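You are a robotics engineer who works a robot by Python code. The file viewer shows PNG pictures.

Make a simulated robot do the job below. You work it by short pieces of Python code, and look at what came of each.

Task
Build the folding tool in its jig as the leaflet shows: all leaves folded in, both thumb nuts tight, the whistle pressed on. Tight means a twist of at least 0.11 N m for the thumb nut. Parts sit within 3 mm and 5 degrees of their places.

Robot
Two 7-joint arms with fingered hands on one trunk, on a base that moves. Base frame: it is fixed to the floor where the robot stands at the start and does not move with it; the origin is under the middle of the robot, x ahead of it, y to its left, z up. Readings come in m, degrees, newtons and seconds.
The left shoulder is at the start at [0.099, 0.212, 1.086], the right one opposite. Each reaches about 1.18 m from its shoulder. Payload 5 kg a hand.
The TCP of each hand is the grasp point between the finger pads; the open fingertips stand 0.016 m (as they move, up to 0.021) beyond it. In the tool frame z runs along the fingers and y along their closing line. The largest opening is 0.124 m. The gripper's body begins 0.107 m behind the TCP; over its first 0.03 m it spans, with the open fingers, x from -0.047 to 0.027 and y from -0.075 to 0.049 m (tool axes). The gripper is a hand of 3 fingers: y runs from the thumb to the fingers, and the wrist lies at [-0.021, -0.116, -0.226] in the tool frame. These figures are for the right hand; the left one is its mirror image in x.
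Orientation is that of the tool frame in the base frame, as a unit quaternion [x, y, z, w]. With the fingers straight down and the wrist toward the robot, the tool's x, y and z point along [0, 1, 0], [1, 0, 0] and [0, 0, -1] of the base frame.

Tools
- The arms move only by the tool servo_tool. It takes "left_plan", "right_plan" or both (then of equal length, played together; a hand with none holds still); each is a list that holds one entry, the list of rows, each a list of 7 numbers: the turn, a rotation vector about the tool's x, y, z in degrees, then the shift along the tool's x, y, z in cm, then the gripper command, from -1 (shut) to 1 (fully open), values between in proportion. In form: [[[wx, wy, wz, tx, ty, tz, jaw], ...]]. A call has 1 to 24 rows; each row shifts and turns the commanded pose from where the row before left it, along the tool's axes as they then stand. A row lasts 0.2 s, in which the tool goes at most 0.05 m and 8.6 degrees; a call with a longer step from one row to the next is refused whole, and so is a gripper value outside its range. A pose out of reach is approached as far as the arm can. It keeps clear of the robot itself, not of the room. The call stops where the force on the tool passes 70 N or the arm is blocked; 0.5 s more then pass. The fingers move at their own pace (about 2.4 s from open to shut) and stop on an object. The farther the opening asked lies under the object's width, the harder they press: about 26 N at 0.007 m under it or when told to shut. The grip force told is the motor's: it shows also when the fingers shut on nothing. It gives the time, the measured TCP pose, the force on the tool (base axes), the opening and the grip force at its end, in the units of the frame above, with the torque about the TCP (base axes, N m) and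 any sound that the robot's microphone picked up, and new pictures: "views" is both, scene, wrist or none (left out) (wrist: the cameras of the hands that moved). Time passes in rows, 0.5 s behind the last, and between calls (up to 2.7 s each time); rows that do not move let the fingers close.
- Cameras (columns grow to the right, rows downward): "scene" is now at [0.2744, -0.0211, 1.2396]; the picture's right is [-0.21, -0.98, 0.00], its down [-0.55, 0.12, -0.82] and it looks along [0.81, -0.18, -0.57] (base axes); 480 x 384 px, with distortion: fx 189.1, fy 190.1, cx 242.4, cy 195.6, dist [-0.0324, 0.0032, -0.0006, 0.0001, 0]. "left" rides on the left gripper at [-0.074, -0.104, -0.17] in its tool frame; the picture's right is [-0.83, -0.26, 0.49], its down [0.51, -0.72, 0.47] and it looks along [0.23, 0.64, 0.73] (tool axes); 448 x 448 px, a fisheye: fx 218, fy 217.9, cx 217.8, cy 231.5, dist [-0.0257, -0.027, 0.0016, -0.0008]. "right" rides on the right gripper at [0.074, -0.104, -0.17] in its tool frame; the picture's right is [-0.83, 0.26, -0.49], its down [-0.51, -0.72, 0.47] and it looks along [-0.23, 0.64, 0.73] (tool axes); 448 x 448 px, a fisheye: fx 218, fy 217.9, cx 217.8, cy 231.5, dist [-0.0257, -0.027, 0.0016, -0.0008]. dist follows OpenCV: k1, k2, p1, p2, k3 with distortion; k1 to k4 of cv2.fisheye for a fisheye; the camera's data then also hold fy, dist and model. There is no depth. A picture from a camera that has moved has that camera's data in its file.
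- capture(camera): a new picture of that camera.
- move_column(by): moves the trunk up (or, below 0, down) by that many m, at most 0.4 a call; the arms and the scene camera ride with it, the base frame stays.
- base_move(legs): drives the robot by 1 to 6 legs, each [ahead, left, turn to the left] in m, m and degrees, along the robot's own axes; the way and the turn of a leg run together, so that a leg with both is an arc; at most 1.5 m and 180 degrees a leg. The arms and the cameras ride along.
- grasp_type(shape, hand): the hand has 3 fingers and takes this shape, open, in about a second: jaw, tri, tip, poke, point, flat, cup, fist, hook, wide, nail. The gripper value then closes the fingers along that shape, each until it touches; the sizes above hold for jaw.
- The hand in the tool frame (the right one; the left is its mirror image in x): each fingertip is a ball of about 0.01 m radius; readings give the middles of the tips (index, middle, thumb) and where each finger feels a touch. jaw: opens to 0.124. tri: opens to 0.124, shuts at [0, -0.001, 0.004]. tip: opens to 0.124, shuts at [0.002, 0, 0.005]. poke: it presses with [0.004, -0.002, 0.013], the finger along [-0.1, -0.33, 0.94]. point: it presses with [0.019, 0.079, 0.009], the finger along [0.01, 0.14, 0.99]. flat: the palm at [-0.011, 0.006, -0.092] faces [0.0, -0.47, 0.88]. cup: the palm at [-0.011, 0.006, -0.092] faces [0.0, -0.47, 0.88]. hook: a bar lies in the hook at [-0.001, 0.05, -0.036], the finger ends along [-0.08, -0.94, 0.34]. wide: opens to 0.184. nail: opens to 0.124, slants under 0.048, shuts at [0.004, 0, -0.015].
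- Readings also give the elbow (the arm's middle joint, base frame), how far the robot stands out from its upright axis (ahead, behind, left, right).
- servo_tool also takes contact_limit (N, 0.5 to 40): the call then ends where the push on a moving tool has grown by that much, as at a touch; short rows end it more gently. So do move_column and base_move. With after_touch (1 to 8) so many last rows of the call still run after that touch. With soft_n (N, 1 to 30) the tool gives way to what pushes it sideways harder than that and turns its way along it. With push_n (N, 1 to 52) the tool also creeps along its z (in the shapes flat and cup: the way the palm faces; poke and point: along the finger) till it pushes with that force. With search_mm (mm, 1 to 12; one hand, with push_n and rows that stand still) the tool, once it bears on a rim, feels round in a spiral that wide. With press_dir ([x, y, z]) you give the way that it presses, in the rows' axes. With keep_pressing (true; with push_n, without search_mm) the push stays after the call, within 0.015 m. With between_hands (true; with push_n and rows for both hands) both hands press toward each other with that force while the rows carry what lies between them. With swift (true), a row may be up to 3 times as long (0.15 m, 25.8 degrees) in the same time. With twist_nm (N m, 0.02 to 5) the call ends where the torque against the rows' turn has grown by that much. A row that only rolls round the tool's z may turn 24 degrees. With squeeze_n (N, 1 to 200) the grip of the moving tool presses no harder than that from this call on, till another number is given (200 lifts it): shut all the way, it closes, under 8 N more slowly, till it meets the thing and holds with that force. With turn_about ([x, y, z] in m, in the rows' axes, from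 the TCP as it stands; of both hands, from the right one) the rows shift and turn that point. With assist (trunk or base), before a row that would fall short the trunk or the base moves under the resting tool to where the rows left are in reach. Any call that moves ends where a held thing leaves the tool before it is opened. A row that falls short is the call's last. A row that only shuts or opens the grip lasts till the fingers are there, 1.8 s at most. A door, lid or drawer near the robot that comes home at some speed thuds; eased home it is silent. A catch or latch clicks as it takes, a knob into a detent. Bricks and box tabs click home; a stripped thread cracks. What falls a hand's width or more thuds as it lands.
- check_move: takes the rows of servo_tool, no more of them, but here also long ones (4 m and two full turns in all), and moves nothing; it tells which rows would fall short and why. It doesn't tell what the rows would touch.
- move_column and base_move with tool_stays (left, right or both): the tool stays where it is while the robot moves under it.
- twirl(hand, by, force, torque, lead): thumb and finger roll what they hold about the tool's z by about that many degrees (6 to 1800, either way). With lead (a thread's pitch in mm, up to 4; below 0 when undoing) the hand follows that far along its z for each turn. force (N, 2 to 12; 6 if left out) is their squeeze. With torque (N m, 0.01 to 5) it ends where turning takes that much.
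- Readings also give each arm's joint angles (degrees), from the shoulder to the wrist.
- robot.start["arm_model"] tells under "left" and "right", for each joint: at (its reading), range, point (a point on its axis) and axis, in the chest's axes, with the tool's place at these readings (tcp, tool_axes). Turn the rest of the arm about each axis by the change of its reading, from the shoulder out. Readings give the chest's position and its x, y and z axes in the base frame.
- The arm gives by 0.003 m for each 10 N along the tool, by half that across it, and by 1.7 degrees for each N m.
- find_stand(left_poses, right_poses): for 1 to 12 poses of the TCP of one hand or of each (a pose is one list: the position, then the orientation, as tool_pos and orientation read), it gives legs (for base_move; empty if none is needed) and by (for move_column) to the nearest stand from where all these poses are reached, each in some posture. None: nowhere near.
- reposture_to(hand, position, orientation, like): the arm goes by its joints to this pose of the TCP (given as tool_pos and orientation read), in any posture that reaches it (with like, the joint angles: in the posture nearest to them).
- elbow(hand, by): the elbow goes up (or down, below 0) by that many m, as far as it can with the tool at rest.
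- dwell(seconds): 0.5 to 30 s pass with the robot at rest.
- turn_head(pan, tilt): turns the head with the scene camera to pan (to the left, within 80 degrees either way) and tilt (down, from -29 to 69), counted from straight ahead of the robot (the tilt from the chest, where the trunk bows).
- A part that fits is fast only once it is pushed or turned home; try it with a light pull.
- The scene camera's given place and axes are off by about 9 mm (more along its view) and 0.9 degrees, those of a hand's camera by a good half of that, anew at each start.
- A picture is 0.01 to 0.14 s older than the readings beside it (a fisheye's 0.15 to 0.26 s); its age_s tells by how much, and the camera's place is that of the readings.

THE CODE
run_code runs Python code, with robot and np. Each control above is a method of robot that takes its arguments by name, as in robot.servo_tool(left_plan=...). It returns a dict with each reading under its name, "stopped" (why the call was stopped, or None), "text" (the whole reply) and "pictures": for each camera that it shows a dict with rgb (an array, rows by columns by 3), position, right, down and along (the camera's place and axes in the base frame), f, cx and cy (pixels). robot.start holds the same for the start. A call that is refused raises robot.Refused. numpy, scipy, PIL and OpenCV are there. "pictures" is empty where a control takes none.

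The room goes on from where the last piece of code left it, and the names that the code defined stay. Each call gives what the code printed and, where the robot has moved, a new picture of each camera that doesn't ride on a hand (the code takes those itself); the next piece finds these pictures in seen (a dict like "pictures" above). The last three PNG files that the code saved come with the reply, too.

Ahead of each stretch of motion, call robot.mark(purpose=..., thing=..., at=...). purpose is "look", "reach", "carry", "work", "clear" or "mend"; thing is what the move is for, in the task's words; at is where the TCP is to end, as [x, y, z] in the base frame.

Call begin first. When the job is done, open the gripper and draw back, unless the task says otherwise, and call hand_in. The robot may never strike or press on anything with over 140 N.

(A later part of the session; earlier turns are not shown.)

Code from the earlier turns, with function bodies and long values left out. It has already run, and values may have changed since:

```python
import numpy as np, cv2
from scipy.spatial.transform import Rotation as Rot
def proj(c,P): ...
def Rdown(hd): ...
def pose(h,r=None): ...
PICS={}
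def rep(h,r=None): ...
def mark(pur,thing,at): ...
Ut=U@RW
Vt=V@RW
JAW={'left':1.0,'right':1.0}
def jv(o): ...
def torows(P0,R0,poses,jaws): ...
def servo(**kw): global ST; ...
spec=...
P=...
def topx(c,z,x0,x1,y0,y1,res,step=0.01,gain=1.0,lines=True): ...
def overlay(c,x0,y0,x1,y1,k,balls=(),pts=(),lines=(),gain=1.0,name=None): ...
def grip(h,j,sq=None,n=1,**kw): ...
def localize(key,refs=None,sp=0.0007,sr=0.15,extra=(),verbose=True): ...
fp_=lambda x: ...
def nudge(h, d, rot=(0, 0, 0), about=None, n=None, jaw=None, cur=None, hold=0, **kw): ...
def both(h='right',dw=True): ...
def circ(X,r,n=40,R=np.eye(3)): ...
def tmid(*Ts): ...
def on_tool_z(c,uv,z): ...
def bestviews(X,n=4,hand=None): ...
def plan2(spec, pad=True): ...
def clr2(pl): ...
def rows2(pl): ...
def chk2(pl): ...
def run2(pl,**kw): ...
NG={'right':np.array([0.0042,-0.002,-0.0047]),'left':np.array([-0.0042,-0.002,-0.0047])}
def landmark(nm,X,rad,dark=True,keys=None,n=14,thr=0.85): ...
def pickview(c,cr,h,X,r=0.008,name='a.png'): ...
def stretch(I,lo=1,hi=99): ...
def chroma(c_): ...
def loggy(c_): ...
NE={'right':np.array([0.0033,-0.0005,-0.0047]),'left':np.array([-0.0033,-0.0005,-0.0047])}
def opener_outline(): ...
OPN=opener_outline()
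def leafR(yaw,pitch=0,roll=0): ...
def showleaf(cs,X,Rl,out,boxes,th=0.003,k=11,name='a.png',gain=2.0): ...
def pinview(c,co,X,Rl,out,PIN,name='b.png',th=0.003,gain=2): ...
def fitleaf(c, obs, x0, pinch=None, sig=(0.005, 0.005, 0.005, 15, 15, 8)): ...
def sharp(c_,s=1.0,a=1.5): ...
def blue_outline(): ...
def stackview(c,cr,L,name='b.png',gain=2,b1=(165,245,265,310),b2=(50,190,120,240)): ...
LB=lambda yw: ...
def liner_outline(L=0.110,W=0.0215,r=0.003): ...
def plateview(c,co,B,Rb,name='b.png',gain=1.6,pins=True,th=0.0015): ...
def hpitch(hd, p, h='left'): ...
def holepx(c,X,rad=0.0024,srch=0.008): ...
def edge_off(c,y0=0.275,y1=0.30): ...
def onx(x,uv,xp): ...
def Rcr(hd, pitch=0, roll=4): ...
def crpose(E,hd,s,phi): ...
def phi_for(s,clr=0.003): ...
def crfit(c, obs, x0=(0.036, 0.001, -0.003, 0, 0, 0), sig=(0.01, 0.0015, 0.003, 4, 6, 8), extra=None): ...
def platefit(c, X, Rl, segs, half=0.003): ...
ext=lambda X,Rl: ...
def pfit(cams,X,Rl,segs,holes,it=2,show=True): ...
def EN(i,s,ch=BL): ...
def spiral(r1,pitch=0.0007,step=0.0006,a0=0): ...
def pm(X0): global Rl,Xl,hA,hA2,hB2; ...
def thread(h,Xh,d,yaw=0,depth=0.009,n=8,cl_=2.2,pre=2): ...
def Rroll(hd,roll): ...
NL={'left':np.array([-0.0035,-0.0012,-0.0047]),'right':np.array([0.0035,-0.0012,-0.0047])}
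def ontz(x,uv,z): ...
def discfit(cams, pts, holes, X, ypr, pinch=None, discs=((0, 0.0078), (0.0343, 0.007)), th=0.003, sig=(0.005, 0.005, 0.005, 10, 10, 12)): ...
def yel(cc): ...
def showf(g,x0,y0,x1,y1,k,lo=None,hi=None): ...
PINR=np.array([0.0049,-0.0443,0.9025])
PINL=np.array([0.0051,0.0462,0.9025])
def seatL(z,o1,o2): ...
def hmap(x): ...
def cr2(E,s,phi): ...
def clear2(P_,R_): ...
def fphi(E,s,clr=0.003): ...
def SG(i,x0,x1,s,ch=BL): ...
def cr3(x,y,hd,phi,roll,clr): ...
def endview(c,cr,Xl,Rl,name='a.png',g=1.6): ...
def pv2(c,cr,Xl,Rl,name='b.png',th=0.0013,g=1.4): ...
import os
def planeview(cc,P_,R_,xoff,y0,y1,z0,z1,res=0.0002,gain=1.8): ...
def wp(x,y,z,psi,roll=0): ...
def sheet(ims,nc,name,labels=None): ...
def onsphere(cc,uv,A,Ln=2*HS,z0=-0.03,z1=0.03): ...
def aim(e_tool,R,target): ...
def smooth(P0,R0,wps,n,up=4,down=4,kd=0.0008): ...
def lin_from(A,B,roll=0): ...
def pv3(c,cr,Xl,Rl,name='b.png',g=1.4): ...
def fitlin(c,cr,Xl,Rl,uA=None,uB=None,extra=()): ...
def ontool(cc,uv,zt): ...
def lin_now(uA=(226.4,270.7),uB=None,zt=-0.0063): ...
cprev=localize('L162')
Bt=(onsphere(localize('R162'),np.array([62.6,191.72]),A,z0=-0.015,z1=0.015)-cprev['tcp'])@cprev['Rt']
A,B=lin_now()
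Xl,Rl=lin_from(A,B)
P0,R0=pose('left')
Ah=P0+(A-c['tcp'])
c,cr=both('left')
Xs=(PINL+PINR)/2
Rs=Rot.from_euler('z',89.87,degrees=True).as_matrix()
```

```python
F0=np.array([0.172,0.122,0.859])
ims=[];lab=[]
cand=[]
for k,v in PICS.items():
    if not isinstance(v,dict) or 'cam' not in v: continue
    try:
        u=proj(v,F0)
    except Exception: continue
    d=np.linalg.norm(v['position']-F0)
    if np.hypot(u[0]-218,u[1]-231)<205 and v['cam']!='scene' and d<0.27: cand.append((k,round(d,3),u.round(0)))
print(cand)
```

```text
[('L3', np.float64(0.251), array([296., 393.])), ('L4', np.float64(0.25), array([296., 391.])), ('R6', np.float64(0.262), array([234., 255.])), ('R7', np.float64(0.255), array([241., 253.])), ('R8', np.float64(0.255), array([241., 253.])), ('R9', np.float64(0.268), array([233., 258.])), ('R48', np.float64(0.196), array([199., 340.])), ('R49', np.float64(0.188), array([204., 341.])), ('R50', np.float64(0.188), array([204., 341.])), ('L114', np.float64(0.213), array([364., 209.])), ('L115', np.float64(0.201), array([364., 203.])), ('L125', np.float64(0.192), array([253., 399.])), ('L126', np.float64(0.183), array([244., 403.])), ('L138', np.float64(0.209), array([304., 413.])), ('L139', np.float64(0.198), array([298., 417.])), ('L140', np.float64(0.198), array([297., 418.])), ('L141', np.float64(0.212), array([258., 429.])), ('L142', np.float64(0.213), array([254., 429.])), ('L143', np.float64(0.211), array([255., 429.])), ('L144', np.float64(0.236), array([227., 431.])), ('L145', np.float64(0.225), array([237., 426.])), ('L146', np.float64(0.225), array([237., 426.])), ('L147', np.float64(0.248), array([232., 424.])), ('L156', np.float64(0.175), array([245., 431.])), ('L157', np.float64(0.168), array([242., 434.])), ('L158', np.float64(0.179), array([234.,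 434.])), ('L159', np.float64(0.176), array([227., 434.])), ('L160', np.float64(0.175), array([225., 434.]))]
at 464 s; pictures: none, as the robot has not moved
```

```python
import io,contextlib
def loc(k):
    with contextlib.redirect_stdout(io.StringIO()): return localize(k)
ks=['L114','L126','L139','L141','R49','L155','L165','L151']
sheet([topx(loc(k),0.859,0.13,0.215,0.095,0.17,0.00016,gain=2.0,lines=False) for k in ks],4,'a.png',labels=ks)
print([(k,loc(k)['position'].round(3)) for k in ks])
print(OPN.round(4).tolist()[:40],NE,NL,NG)
```

```text
[('L114', array([0.067, 0.182, 1.037])), ('L126', array([0.095, 0.111, 1.025])), ('L139', array([0.126, 0.068, 1.046])), ('L141', array([0.088, 0.067, 1.045])), ('R49', array([0.093, 0.085, 1.028])), ('L155', array([ 0.005, -0.048,  1.094])), ('L165', array([-0.09 , -0.105,  1.058])), ('L151', array([ 0.068, -0.109,  1.069]))]
[[0.006, 0.0052, 0.0], [0.0049, 0.0064, 0.0], [0.0035, 0.0072, 0.0], [0.002, 0.0078, 0.0], [0.0004, 0.008, 0.0], [-0.0012, 0.0079, 0.0], [-0.0028, 0.0075, 0.0], [-0.0042, 0.0068, 0.0], [-0.0055, 0.0058, 0.0], [-0.0066, 0.0046, 0.0], [-0.0074, 0.0031, 0.0], [-0.0078, 0.0016, 0.0], [-0.008, 0.0, 0.0], [-0.0078, -0.0016, 0.0], [-0.0074, -0.0031, 0.0], [-0.0066, -0.0046, 0.0], [-0.0055, -0.0058, 0.0], [-0.0042, -0.0068, 0.0], [-0.0028, -0.0075, 0.0], [-0.0012, -0.0079, 0.0], [0.0004, -0.008, 0.0], [0.002, -0.0078, 0.0], [0.0035, -0.0072, 0.0], [0.0049, -0.0064, 0.0], [0.006, -0.0052, 0.0], [0.006, -0.0052, 0.0], [0.0205, -0.0052, 0.0], [0.0205, -0.002, 0.0], [0.0335, 0.0, 0.0], [0.032, -0.0055, 0.0], [0.036, -0.007, 0.0], [0.039, -0.004, 0.0], [0.041, 0.001, 0.0], [0.038, 0.0055, 0.0], [0.006, 0.0052, 0.0]] {'right': array([ 0.0033, -0.0005, -0.0047]), 'left': array([-0.0033, -0.0005, -0.0047])} {'left':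 array([-0.0035, -0.0012, -0.0047]), 'right': array([ 0.0035, -0.0012, -0.0047])} {'right': array([ 0.0042, -0.002 , -0.0047]), 'left': array([-0.0042, -0.002 , -0.0047])}
at 464 s; pictures: a.png
```

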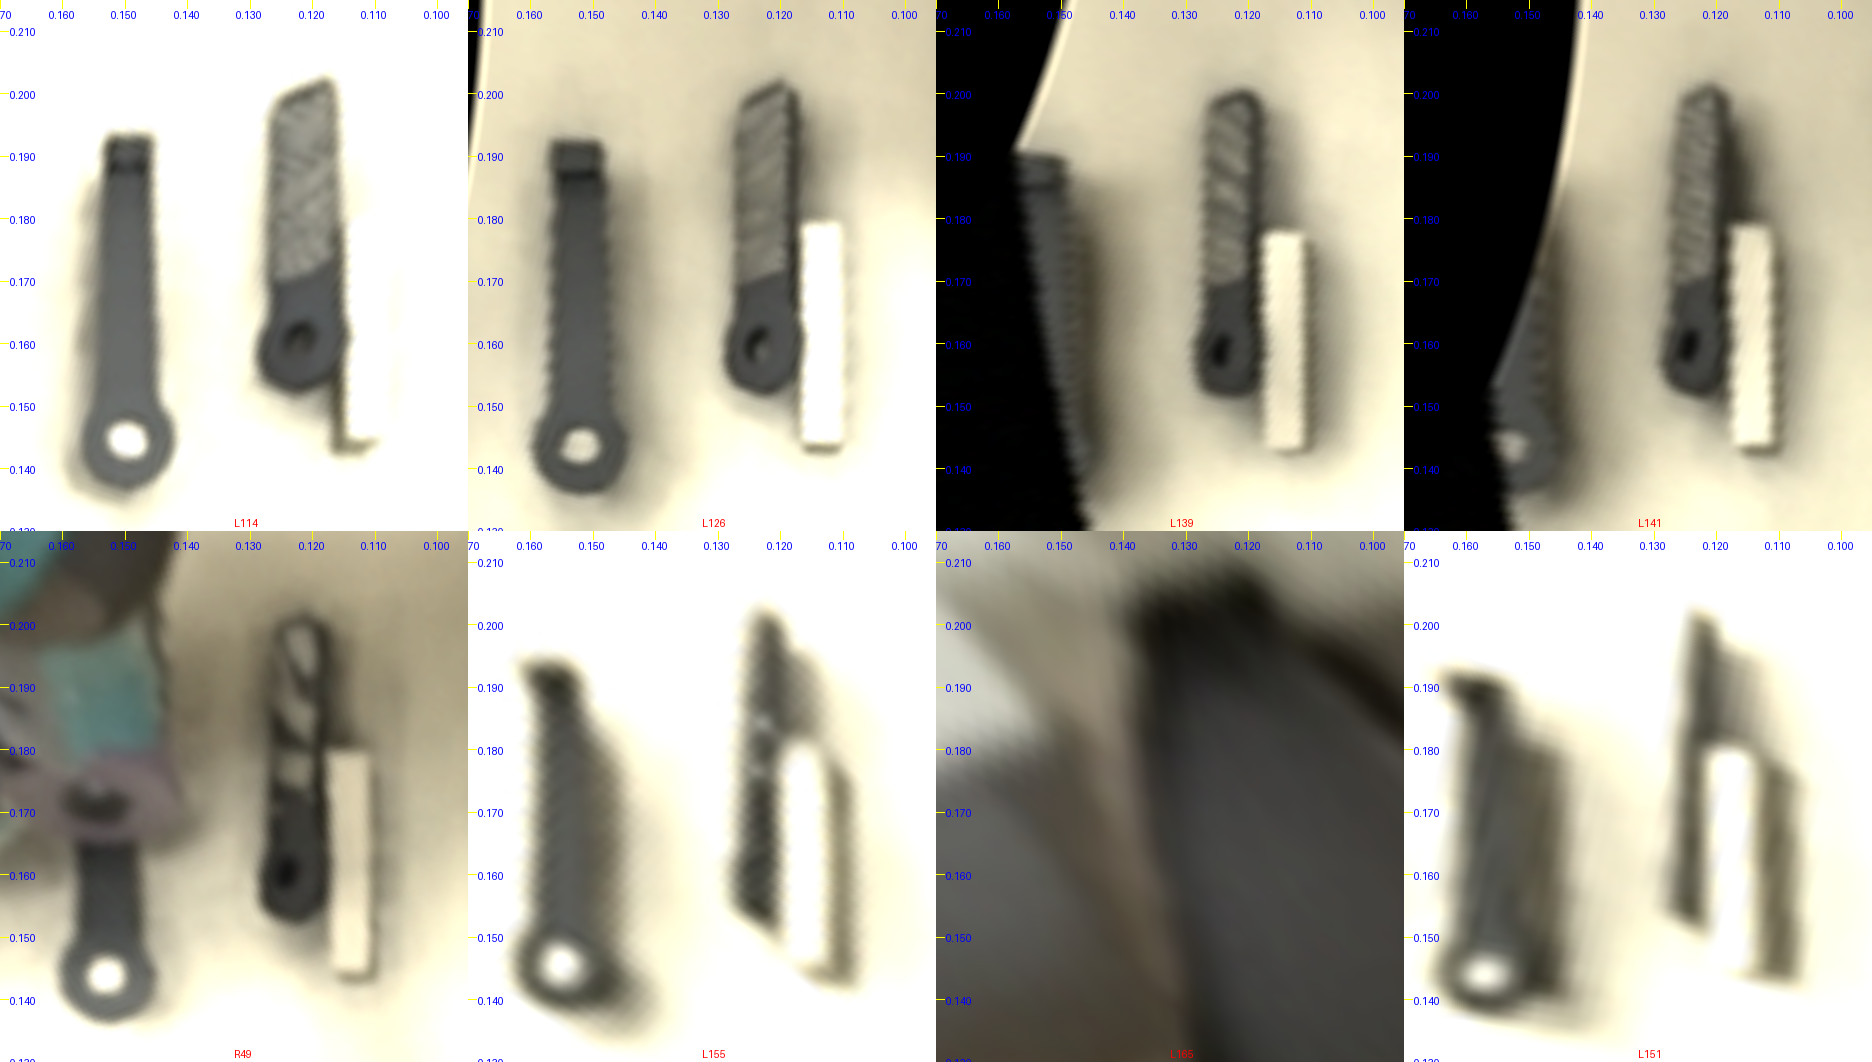

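```python
LP=np.array([v for k,v in P.items() if k not in spec and np.ndim(v)==1 and len(v)==3]);print(LP.min(0),LP.max(0),Ut,Vt)
lp=LP[LP[:,0]>0.24];print(np.polyfit(lp[:,2],lp[:,0],1),lp[:,2].min(),lp[:,2].max(),lp[:,1].min(),lp[:,1].max())
print(list(P.keys())[:30]); print([f for f in os.listdir('.') if f.endswith('.png')])
```

```text
[0.1422 0.0008 0.862 ] [0.3957 0.4267 1.1074] [-0.0024 -1.     -0.0055] [-0.4754  0.006  -0.8797]
[ 0.5811 -0.248 ] 0.8832800305682166 1.1073815953883523 0.0382974877770925 0.42668980487376007
['lf0', 'lf1', 'lf2', 'lf3', 'lf4', 'lf5', 'lf6', 'lf7', 'lf8', 'lf9', 'lf10', 'lf11', 'lf13', 'lf14', 'lf15', 'lf16', 'lf17', 'lf18', 'lf19', 'lf20', 'lf21', 'lf22', 'lf23', 'lf25', 'lf26', 'lf27', 'lf28', 'lf30', 'lf31', 'lf32']
['a.png', 'c.png', 'b.png']
at 464 s; pictures: none, as the robot has not moved
```

```python
Rf=Rdown(0);Xf=np.array([0.1763,0.1235,0.8588]);Pf=Xf-Rf@NE['left']-Rf[:,0]*0.0007;Ph=Pf+[0,0,0.014]
mark('reach','dark grey file',Pf)
P0,R0=pose('left')
wps=[(P0+[0,0,0.024],R0),(P0+[0.03,0.02,0.033],Rdown(4)),(np.array([0.15,0.11,0.897]),Rf),(Ph+[0,0,0.008],Rf),(Ph,Rf)]
ps=smooth(P0,R0,wps,15,2,3);JAW['left']=jv(0.047)
r=servo(left_plan=[torows(P0,R0,ps,[jv(0.026)]*3+[JAW['left']]*12)]);rep('left')
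c,cr=both('left')
FIL=np.array([[0.008*np.cos(a),0.008*np.sin(a),0] for a in np.radians(np.linspace(44,316,25))]+[[0.041,-0.0055,0],[0.041,0.0055,0],[0.0058,0.0055,0]])
Xfl=np.array([0.1598,0.1214,0.8609]);Rfl=leafR(0.5,2,-38)
def fv(c,cr,X,Rl,out,pts=(),name='a.png',hw=40,hw2=22,g=1.8):
    L=[X+(out+[0,0,s*0.0015])@Rl.T for s in(1,-1)]+[circ(X+Rl@[0,0,0.0015],0.0024,R=Rl)];ims=[];m=X+Rl@[0.016,0,0]
    for cc,h_ in((c,hw),(cr,hw2)):
        u=proj(cc,m).astype(int)
        if u.min()>h_ and u.max()<448-h_: ims+=[overlay(cc,u[0]-h_,u[1]-h_,u[0]+h_,u[1]+h_,int(400/h_),lines=ll,pts=pp,gain=g) for ll,pp in((L,pts),([],[]))]
    sheet(ims,2,name)
tp=[c['tcp']+c['Rt']@np.array([-0.0033,y_,-0.0047]) for y_ in(0.0275,-0.0285)];print(tp)
fv(c,cr,Xfl,Rfl,FIL,tp)
```

```text
left t 467.6 P [0.1761 0.1275 0.8681] hd -0.0 z [ 0.  0. -1.] F [0.1 0.2 0.6] M [-0.019 -0.007  0.   ] open 0.0469 g 0.1 q [79.1, 34.4, -52.7, 99.4, 32.2, -81.3, 48.6] stop None
touch None tips [[-0.0026, 0.0344, -0.0138], [-0.0027, -0.0342, -0.0164]] open 0.0469 meanF [ 0.1 -0.  -0.2]
L166 leaf pts 51 rms 0.06 {} d [0.22 0.09 0.34] [-0.05  0.02  0.01] tcp [0.1761 0.1277 0.8684]
R166 leaf pts 19 rms 0.14 {'jsR': [-0.1, -0.0]} d [-0.17  0.24  0.15] [-0.   -0.01 -0.02] tcp [-0.0024 -0.2298  0.9123]
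[array([0.2036, 0.1244, 0.8731]), array([0.1476, 0.1244, 0.8731])]
at 468 s; pictures: scene, a.png
```

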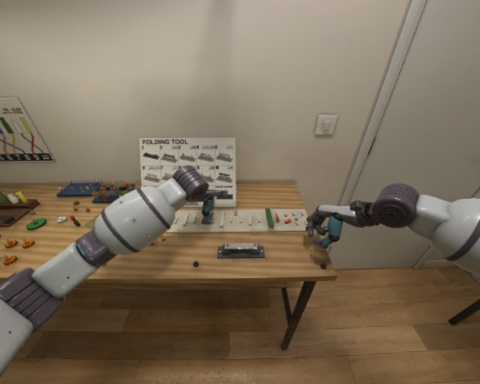

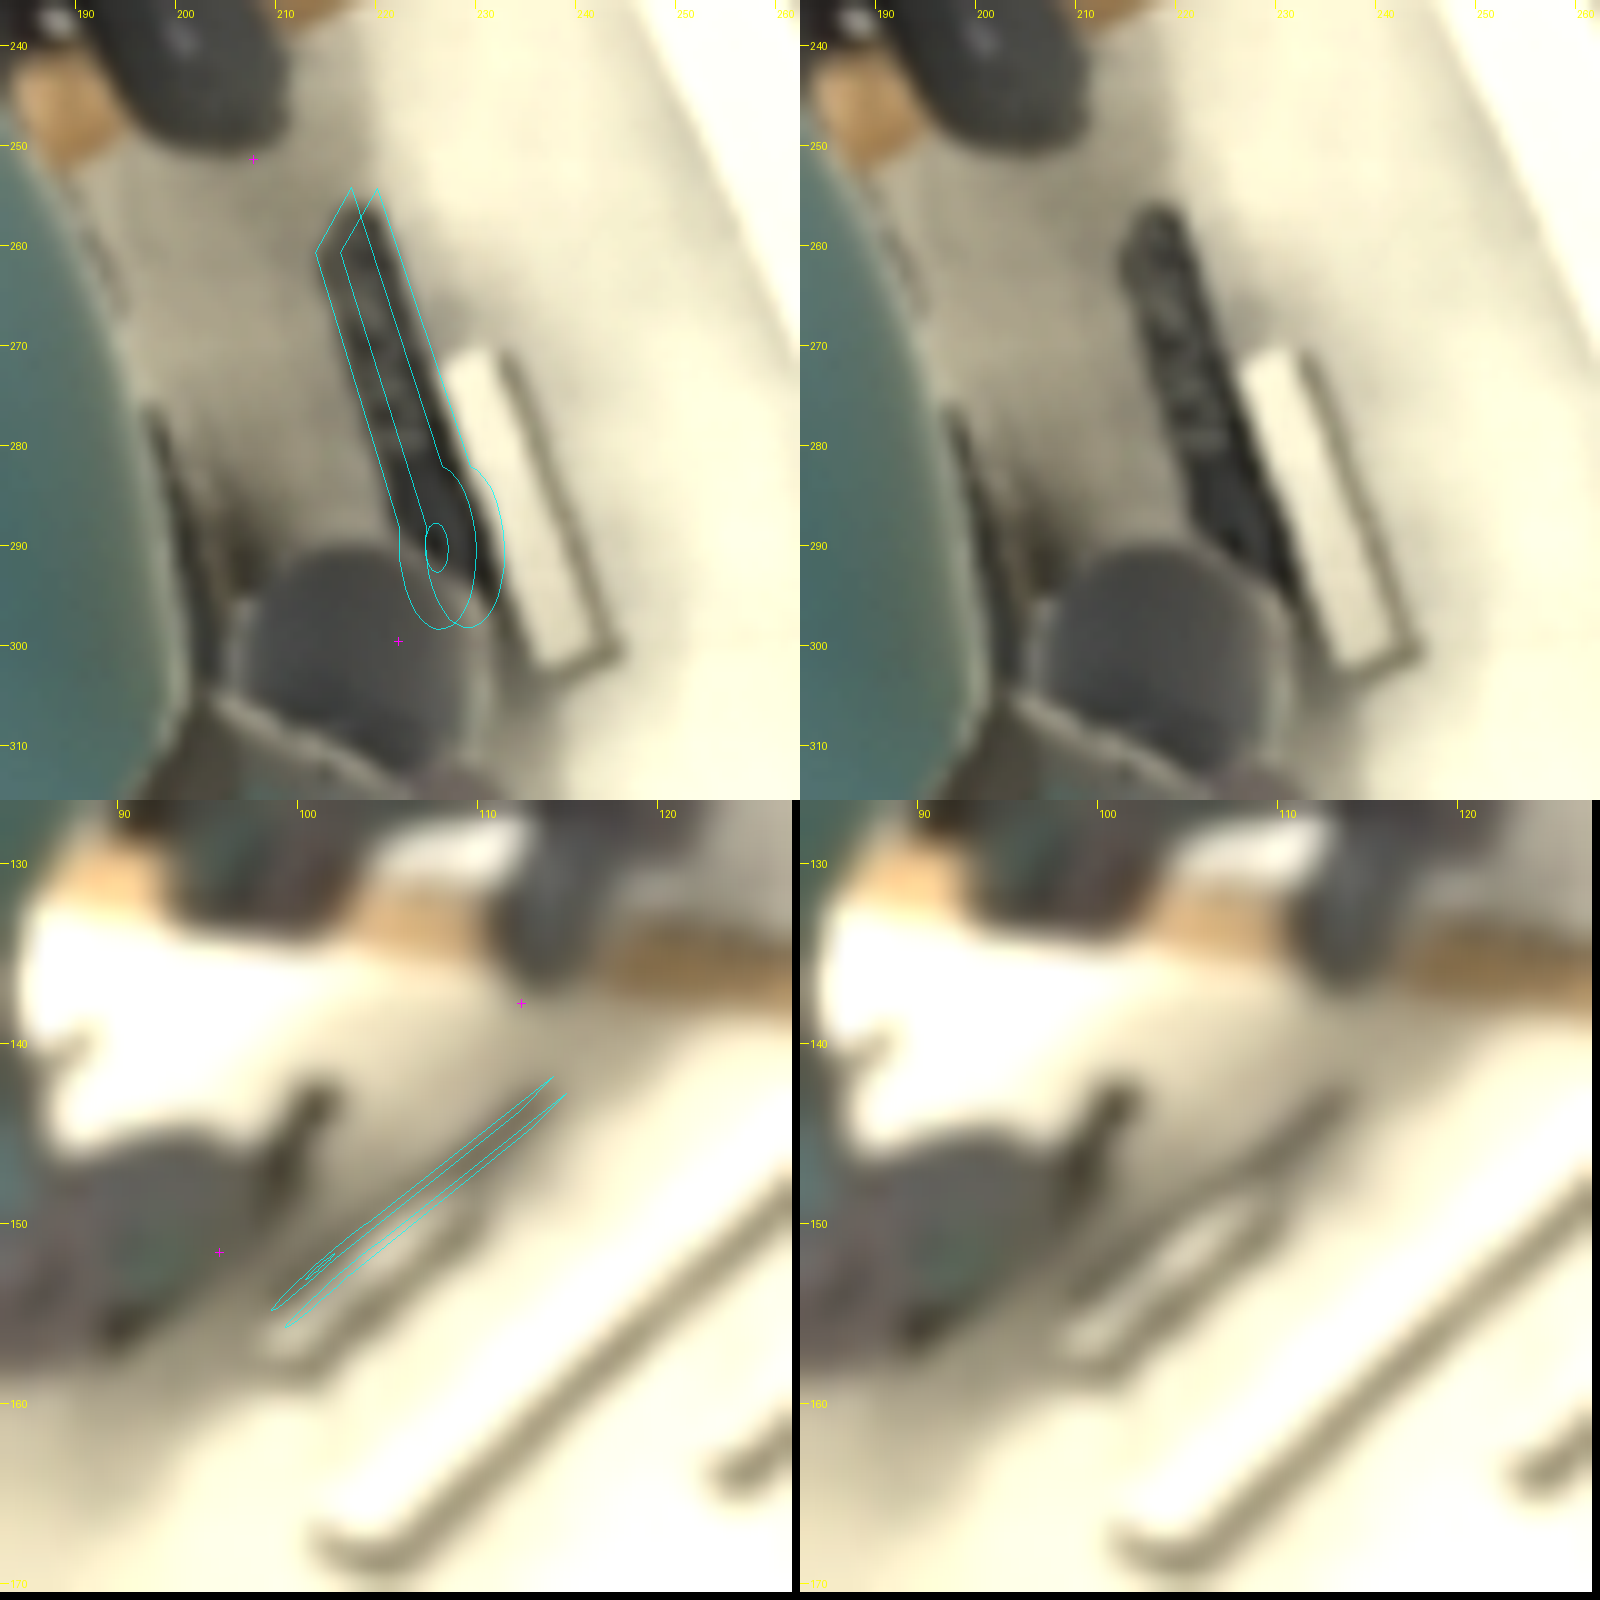

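```python
r=nudge('left',[0.0006,-0.0005,-0.0146],n=7,contact_limit=1.8)
c,cr=both('left')
tp=[c['tcp']+c['Rt']@np.array([-0.0033,y_,-0.0047]) for y_ in(0.0275,-0.0285)];print(tp)
fv(c,cr,Xfl,Rfl,FIL,tp)
```

```text
left t 470.0 P [0.1773 0.1255 0.8565] hd -0.0 z [ 0.  0. -1.] F [ 1.1 -0.9 -0.5] M [-0.011  0.028 -0.02 ] open 0.0483 g 0.1 q [78.3, 34.0, -52.9, 98.8, 31.4, -80.4, 48.6] stop stopped in row 7 (left hand): the force on the tool changed by as much as was asked; the commanded pose now lies on the row's line, as far along as the tool got
touch None tips [[-0.0026, 0.0344, -0.0138], [-0.0039, -0.0344, -0.0174]] open 0.0483 meanF [0.2 0.1 0.2]
L167 leaf pts 52 rms 0.11 {} d [-0.01  0.1   0.6 ] [-0.01 -0.01  0.06] tcp [0.177  0.1254 0.8569]
R167 leaf pts 19 rms 0.14 {'jsR': [-0.1, 0.0]} d [-0.29  0.22  0.13] [ 0.01 -0.01 -0.02] tcp [-0.0025 -0.2297  0.9123]
[array([0.2045, 0.1221, 0.8617]), array([0.1485, 0.1221, 0.8616])]
at 471 s; pictures: scene, a.png
```

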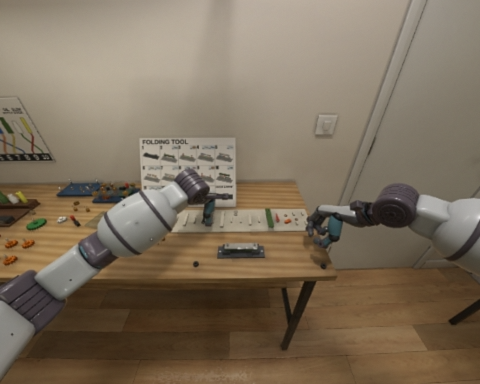

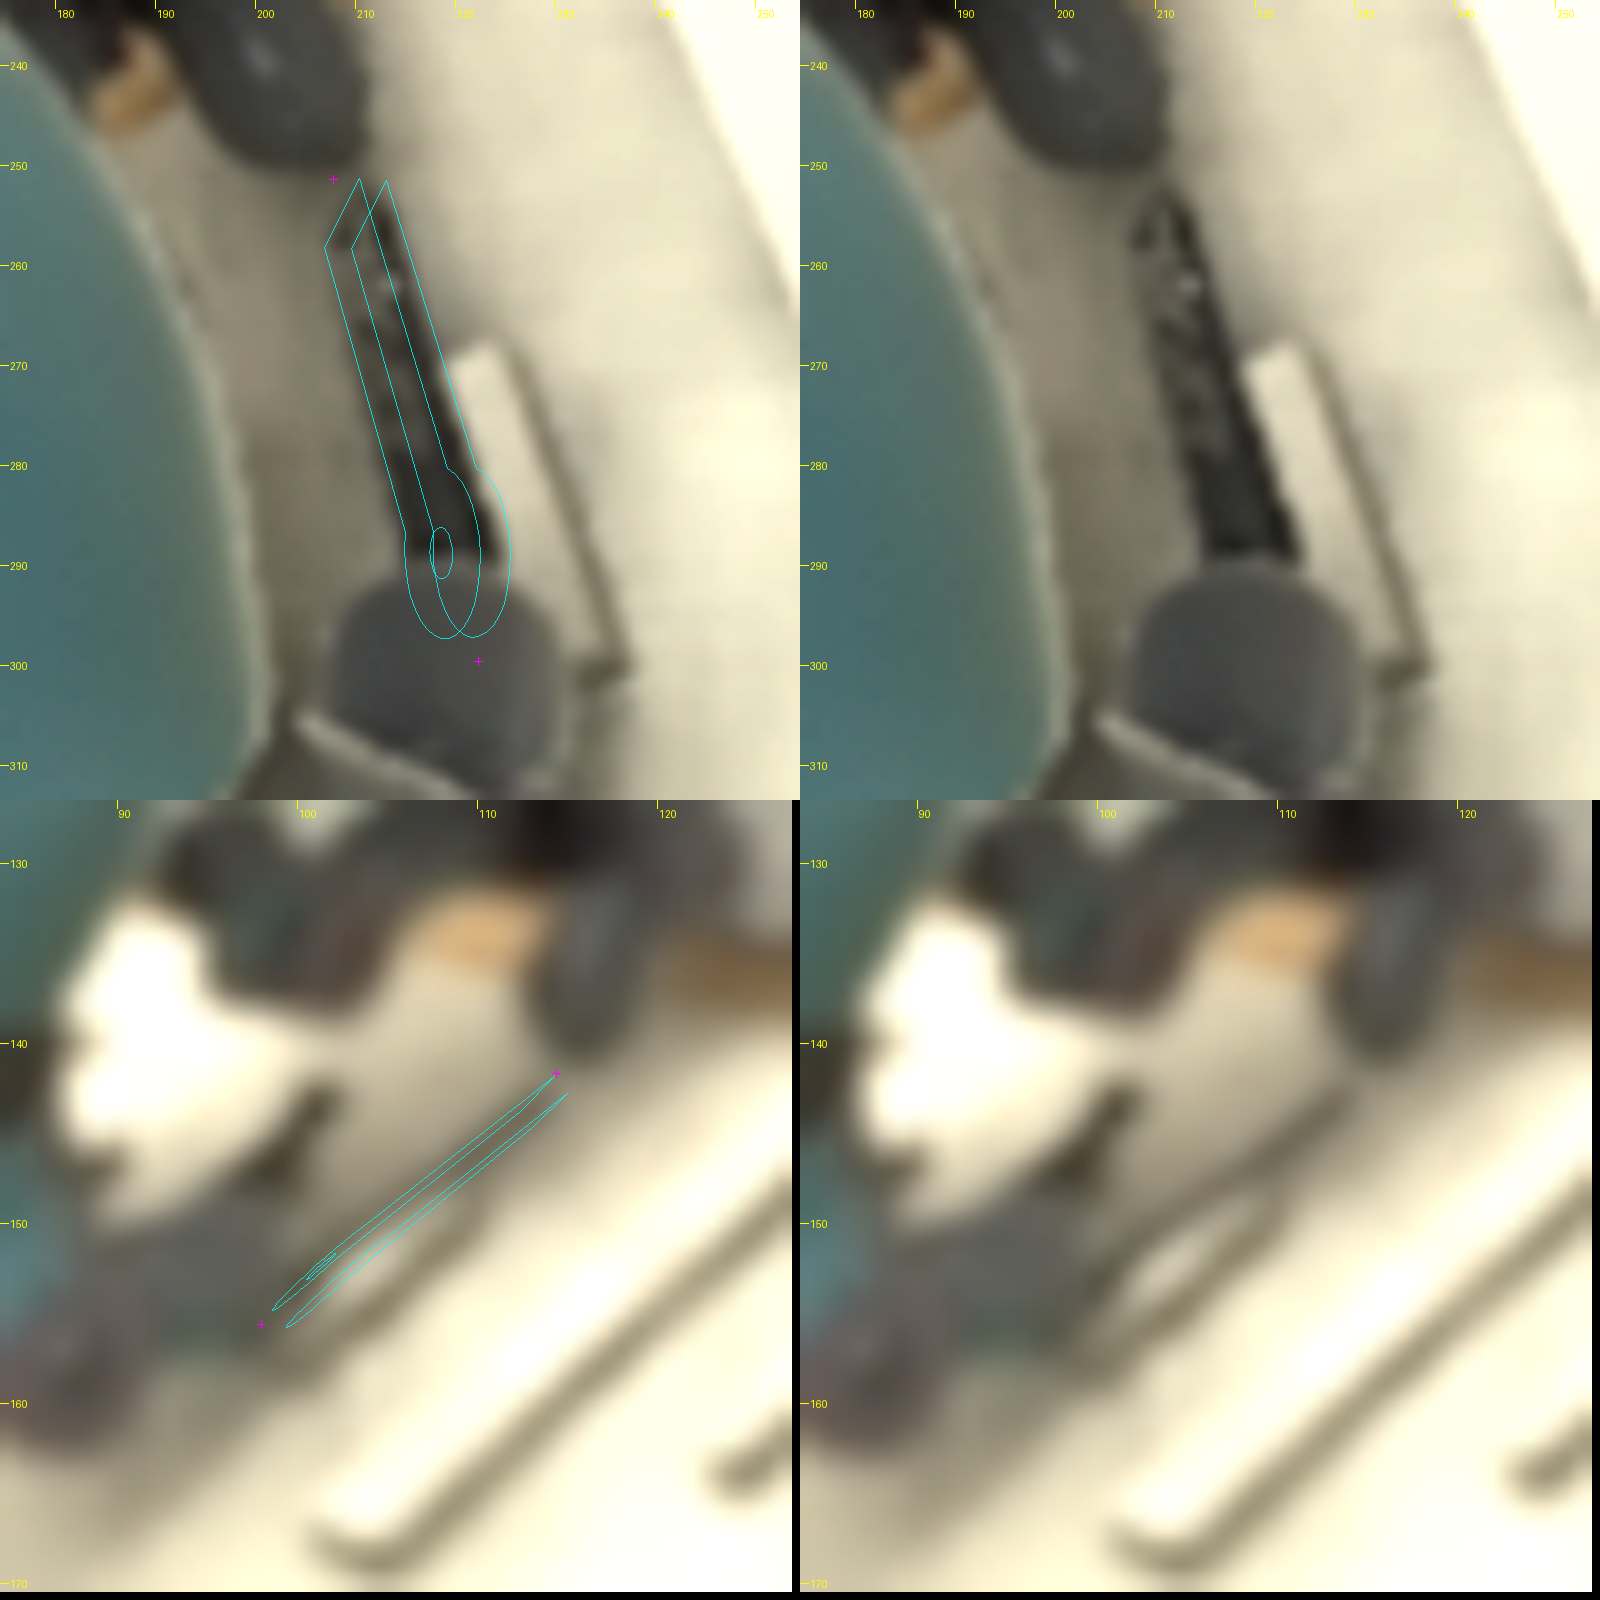

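```python
P0,R0=pose('left')
ps=[(P0+[-0.0003,0.0018,0.0002],R0),(P0+[-0.0005,0.0027,-0.001],R0),(P0+[-0.0005,0.0027,-0.002],R0),(P0+[-0.0005,0.0027,-0.003],R0)]
r=servo(left_plan=[torows(P0,R0,ps,[JAW['left']]*4)],contact_limit=1.8);rep('left')
c,cr=both('left')
tp=[c['tcp']+c['Rt']@np.array([-0.0033,y_,-0.0047]) for y_ in(0.0275,-0.0285)];print(tp)
if abs(tp[0][2]-0.8588)<0.0013 and abs(tp[0][1]-0.1245)<0.002:
    grip('left',-1,2.5);c,cr=both('left',dw=False)
fv(c,cr,Xfl,Rfl,FIL,tp)
```

```text
left t 471.7 P [0.1772 0.1256 0.8543] hd -0.0 z [ 0.  0. -1.] F [ 0.7  0.8 -0.2] M [0.032 0.002 0.02 ] open 0.0483 g 0.1 q [78.1, 34.3, -52.8, 98.7, 31.4, -80.1, 48.5] stop None
touch None tips [[-0.0026, 0.0344, -0.0138], [-0.002, -0.034, -0.0168]] open 0.0483 meanF [ 0.   0.  -0.1]
L168 leaf pts 54 rms 0.17 {} d [0.32 1.45 0.94] [-0.1   0.06  0.01] tcp [0.1767 0.1286 0.8553]
R168 leaf pts 18 rms 0.14 {'jsR': [-0.1, 0.0]} d [-0.18  0.21  0.12] [ 0.01 -0.01 -0.01] tcp [-0.0024 -0.2297  0.9123]
[array([0.2042, 0.1253, 0.86  ]), array([0.1482, 0.1253, 0.86  ])]
left t 474.7 P [0.1772 0.1256 0.8543] hd -0.0 z [ 0.  0. -1.] F [ 0.3  0.6 -0.1] M [-0.015 -0.017  0.01 ] open 0.0 g 2.6 q [78.1, 34.3, -52.8, 98.7, 31.4, -80.1, 48.5] stop None
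   tips [[-0.0066, 0.0076, -0.0138], [0.0118, -0.0038, -0.0571], [-0.0039, -0.0088, -0.0158]] []
touch None tips [[-0.0066, 0.0076, -0.0138], [-0.0039, -0.0088, -0.0158]] open 0.0 meanF [ 0.  -0.1  0.1]
L169 leaf pts 54 rms 0.09 {} d [0.39 1.41 0.9 ] [-0.1   0.05  0.02] tcp [0.1768 0.1286 0.8552]
R169 leaf pts 19 rms 0.14 {'jsR': [-0.1, 0.0]} d [-0.28  0.23  0.12] [-0.03 -0.03 -0.03] tcp [-0.0025 -0.2297  0.9123]
at 475 s; pictures: scene, a.png
```

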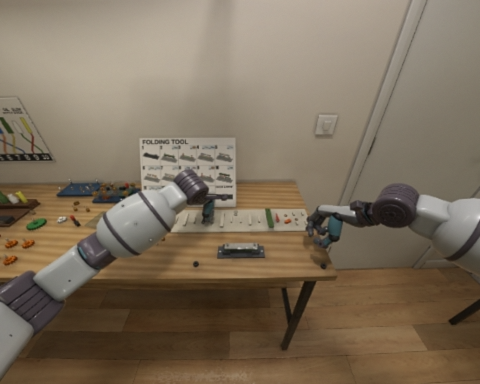

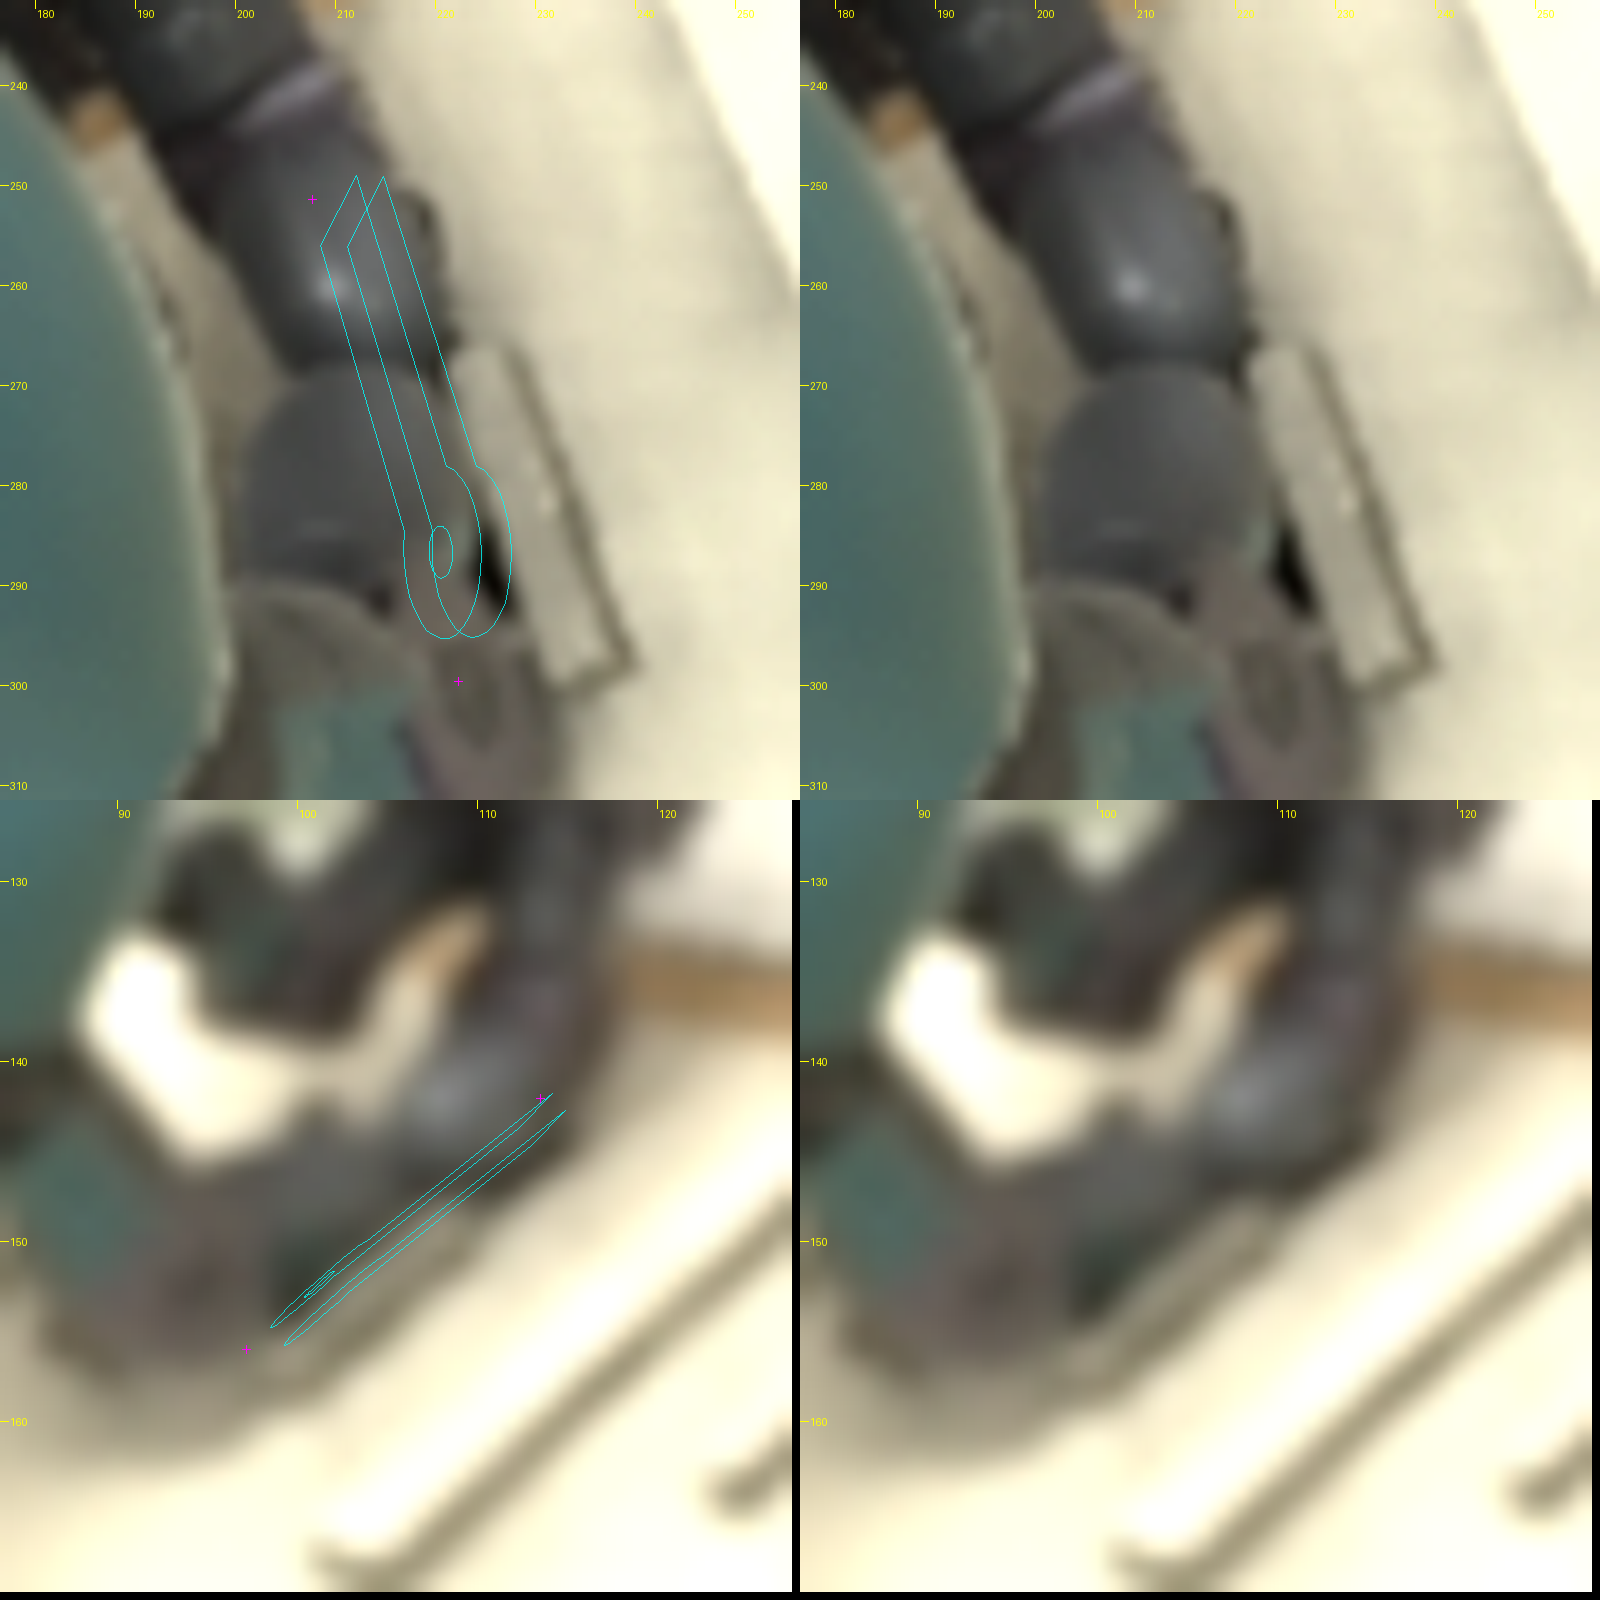

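```python
mark('mend','dark grey file',pose('left')[0]+[0,0,0.002])
P0,R0=pose('left');JAW['left']=jv(0.047)
rows=torows(P0,R0,[(P0+[0,0,0.002],R0)],[JAW['left']])+[[0,0,0,0,0,0,JAW['left']]]*5
r=servo(left_plan=[rows]);rep('left')
c,cr=both('left')
tp=[c['tcp']+c['Rt']@np.array([-0.0033,y_,-0.0047]) for y_ in(0.0275,-0.0285)];print(tp)
Xfl=np.array([0.1598,0.1235,0.8563]);Rfl=leafR(-3,0,0)
fv(c,cr,Xfl,Rfl,FIL,tp)
```

```text
left t 476.1 P [0.1766 0.1274 0.856 ] hd -0.0 z [ 0.  0. -1.] F [-0.1  0.5  0.1] M [-0.019 -0.007  0.01 ] open 0.0469 g 0.1 q [78.2, 34.2, -52.8, 98.7, 31.5, -80.2, 48.4] stop None
touch None tips [[-0.0029, 0.0328, -0.0159], [-0.0026, -0.0339, -0.0168]] open 0.0469 meanF [ 0.   0.1 -0.1]
L170 leaf pts 53 rms 0.21 {} d [0.41 1.25 0.77] [-0.05  0.09  0.02] tcp [0.1773 0.1286 0.8566]
R170 leaf pts 19 rms 0.14 {'jsR': [-0.1, 0.0]} d [-0.25  0.18  0.12] [ 0.01 -0.01 -0.02] tcp [-0.0025 -0.2298  0.9123]
[array([0.2048, 0.1253, 0.8613]), array([0.1488, 0.1253, 0.8613])]
at 477 s; pictures: scene, a.png
```

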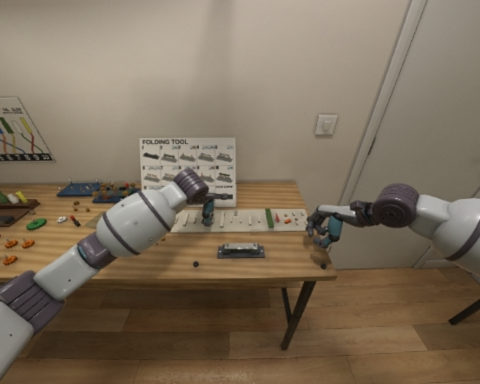

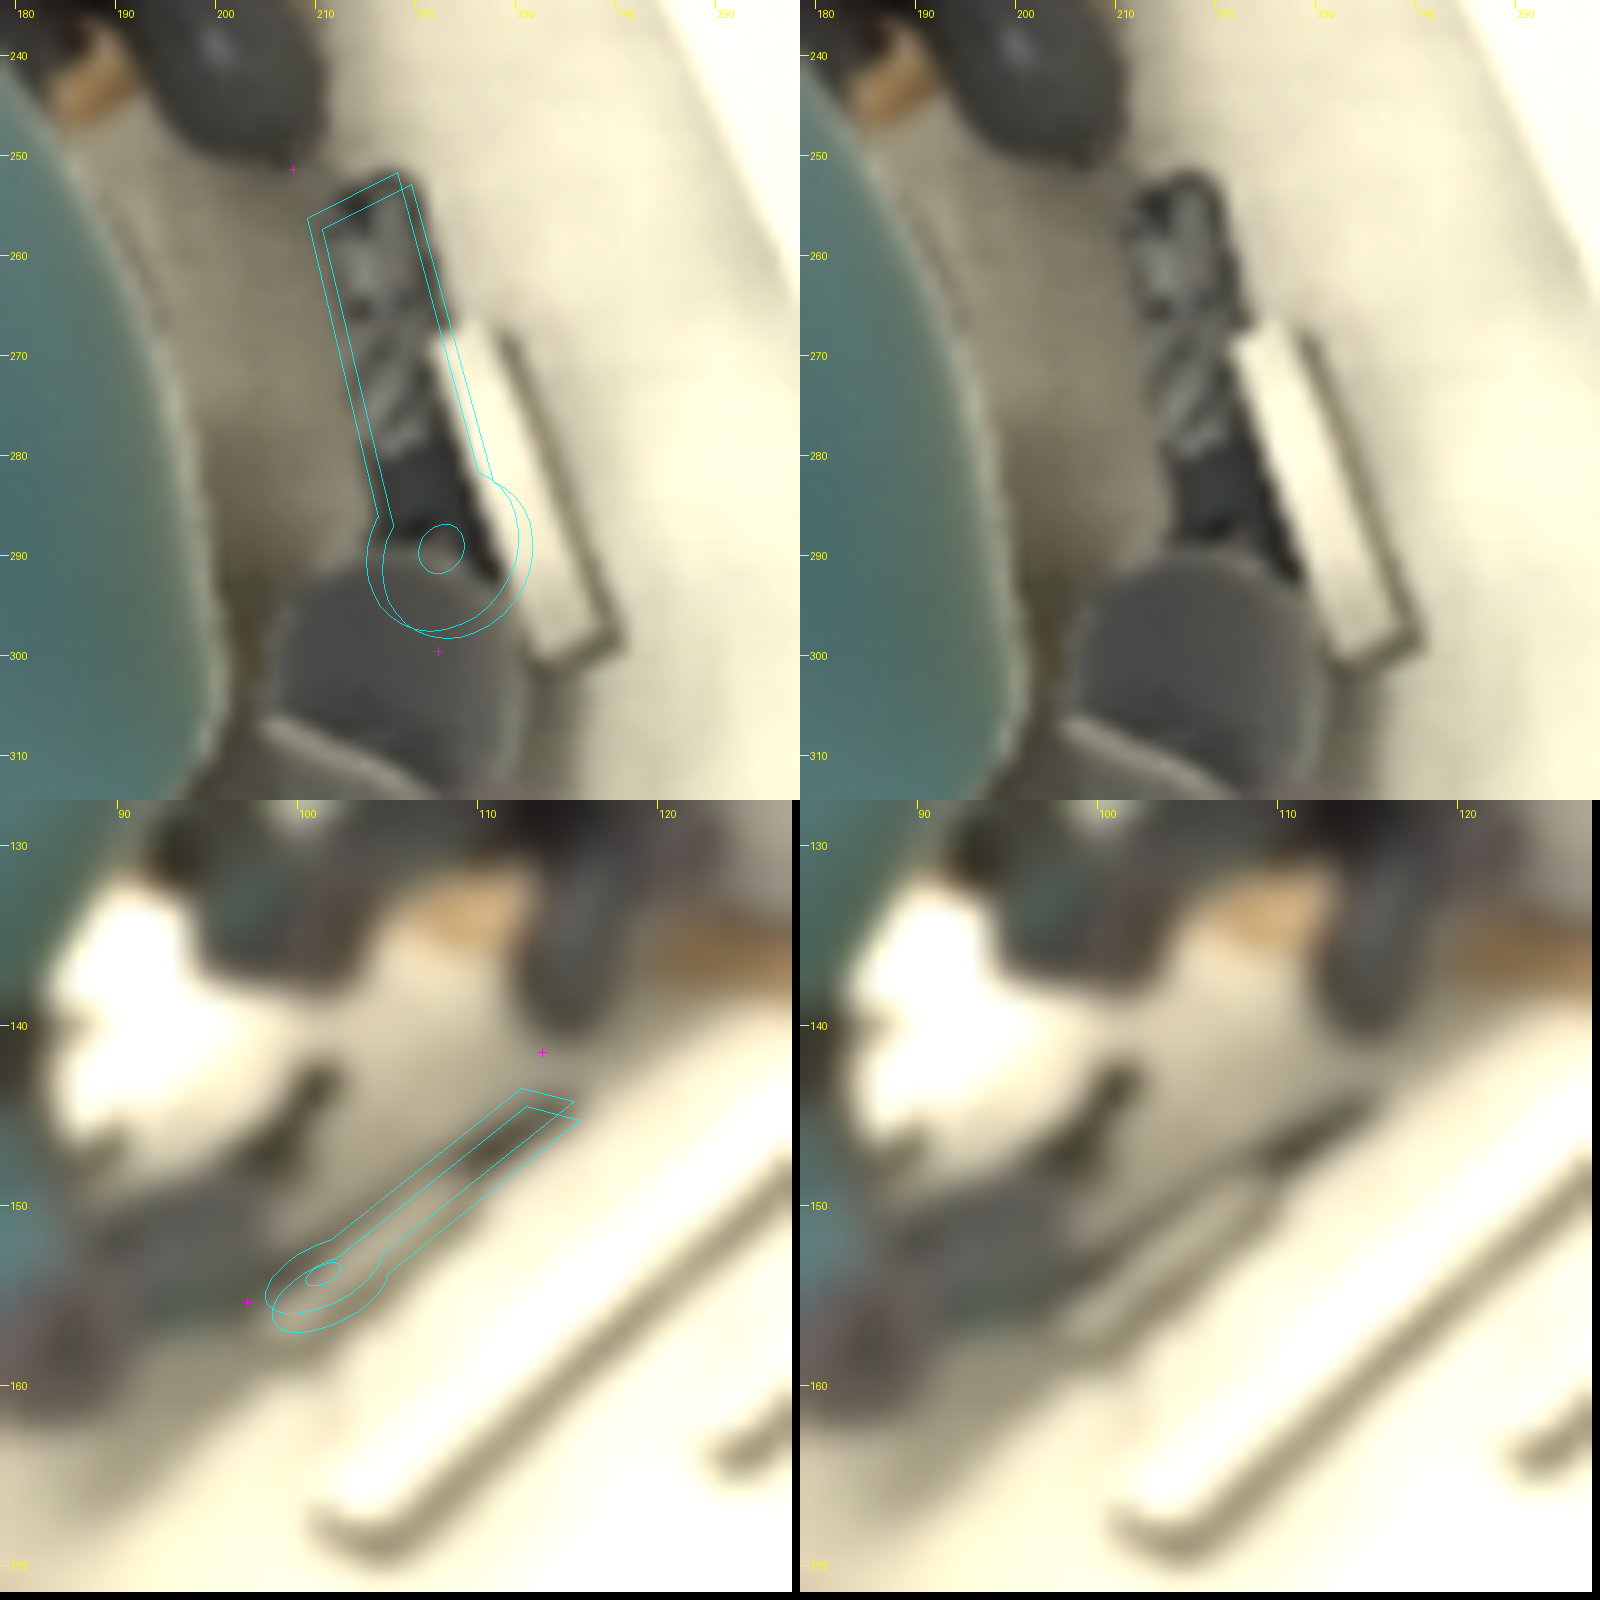

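```python
P0,R0=pose('left');ctr=P0+R0@NE['left']
mark('reach','dark grey file',P0+[0,0,-0.0065])
r=nudge('left',[0,0.0,-0.005],rot=(0,0,-5),about=ctr,n=4,contact_limit=2.0)
grip('left',JAW['left'],n=4,push_n=3)
c,cr=both('left',dw=False)
tp=[c['tcp']+c['Rt']@np.array([-0.0033,y_,-0.0047]) for y_ in(0.0275,-0.0285)];print(tp)
fv(c,cr,Xfl,leafR(-4),FIL,tp)
```

```text
left t 477.7 P [0.1771 0.1282 0.8514] hd -4.7 z [-0.001  0.006 -1.   ] F [ 0.2 -0.8 -0.9] M [0.034 0.024 0.   ] open 0.0469 g 0.1 q [78.1, 35.0, -52.9, 98.2, 33.9, -77.2, 43.7] stop None
left t 478.8 P [0.178  0.129  0.8498] hd -4.7 z [ 0.002 -0.001 -1.   ] F [0.  0.5 3.7] M [-0.049 -0.094  0.   ] open 0.0473 g 0.1 q [77.9, 35.0, -52.8, 98.2, 33.7, -76.8, 43.7] stop None
   tips [[-0.0029, 0.0328, -0.0159], [0.0127, -0.0038, -0.0569], [-0.0026, -0.0339, -0.0168]] ['left_touch: [[-0.0084, 0.0279, -0.0053], -, -]']
touch [[-0.0084, 0.0279, -0.0053], None, None] tips [[-0.0029, 0.0328, -0.0159], [-0.0026, -0.0339, -0.0168]] open 0.0473 meanF [ 0.2 -0.1  2.3]
L171 leaf pts 51 rms 0.13 {} d [0.2  0.71 0.82] [0.04 0.04 0.  ] tcp [0.1783 0.1288 0.8509]
R171 leaf pts 17 rms 0.14 {'jsR': [-0.1, -0.0]} d [-0.23  0.12  0.18] [-0.01 -0.03 -0.  ] tcp [-0.0027 -0.2298  0.9124]
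[array([0.2054, 0.1232, 0.8557]), array([0.1496, 0.1279, 0.8555])]
at 479 s; pictures: scene, a.png
```

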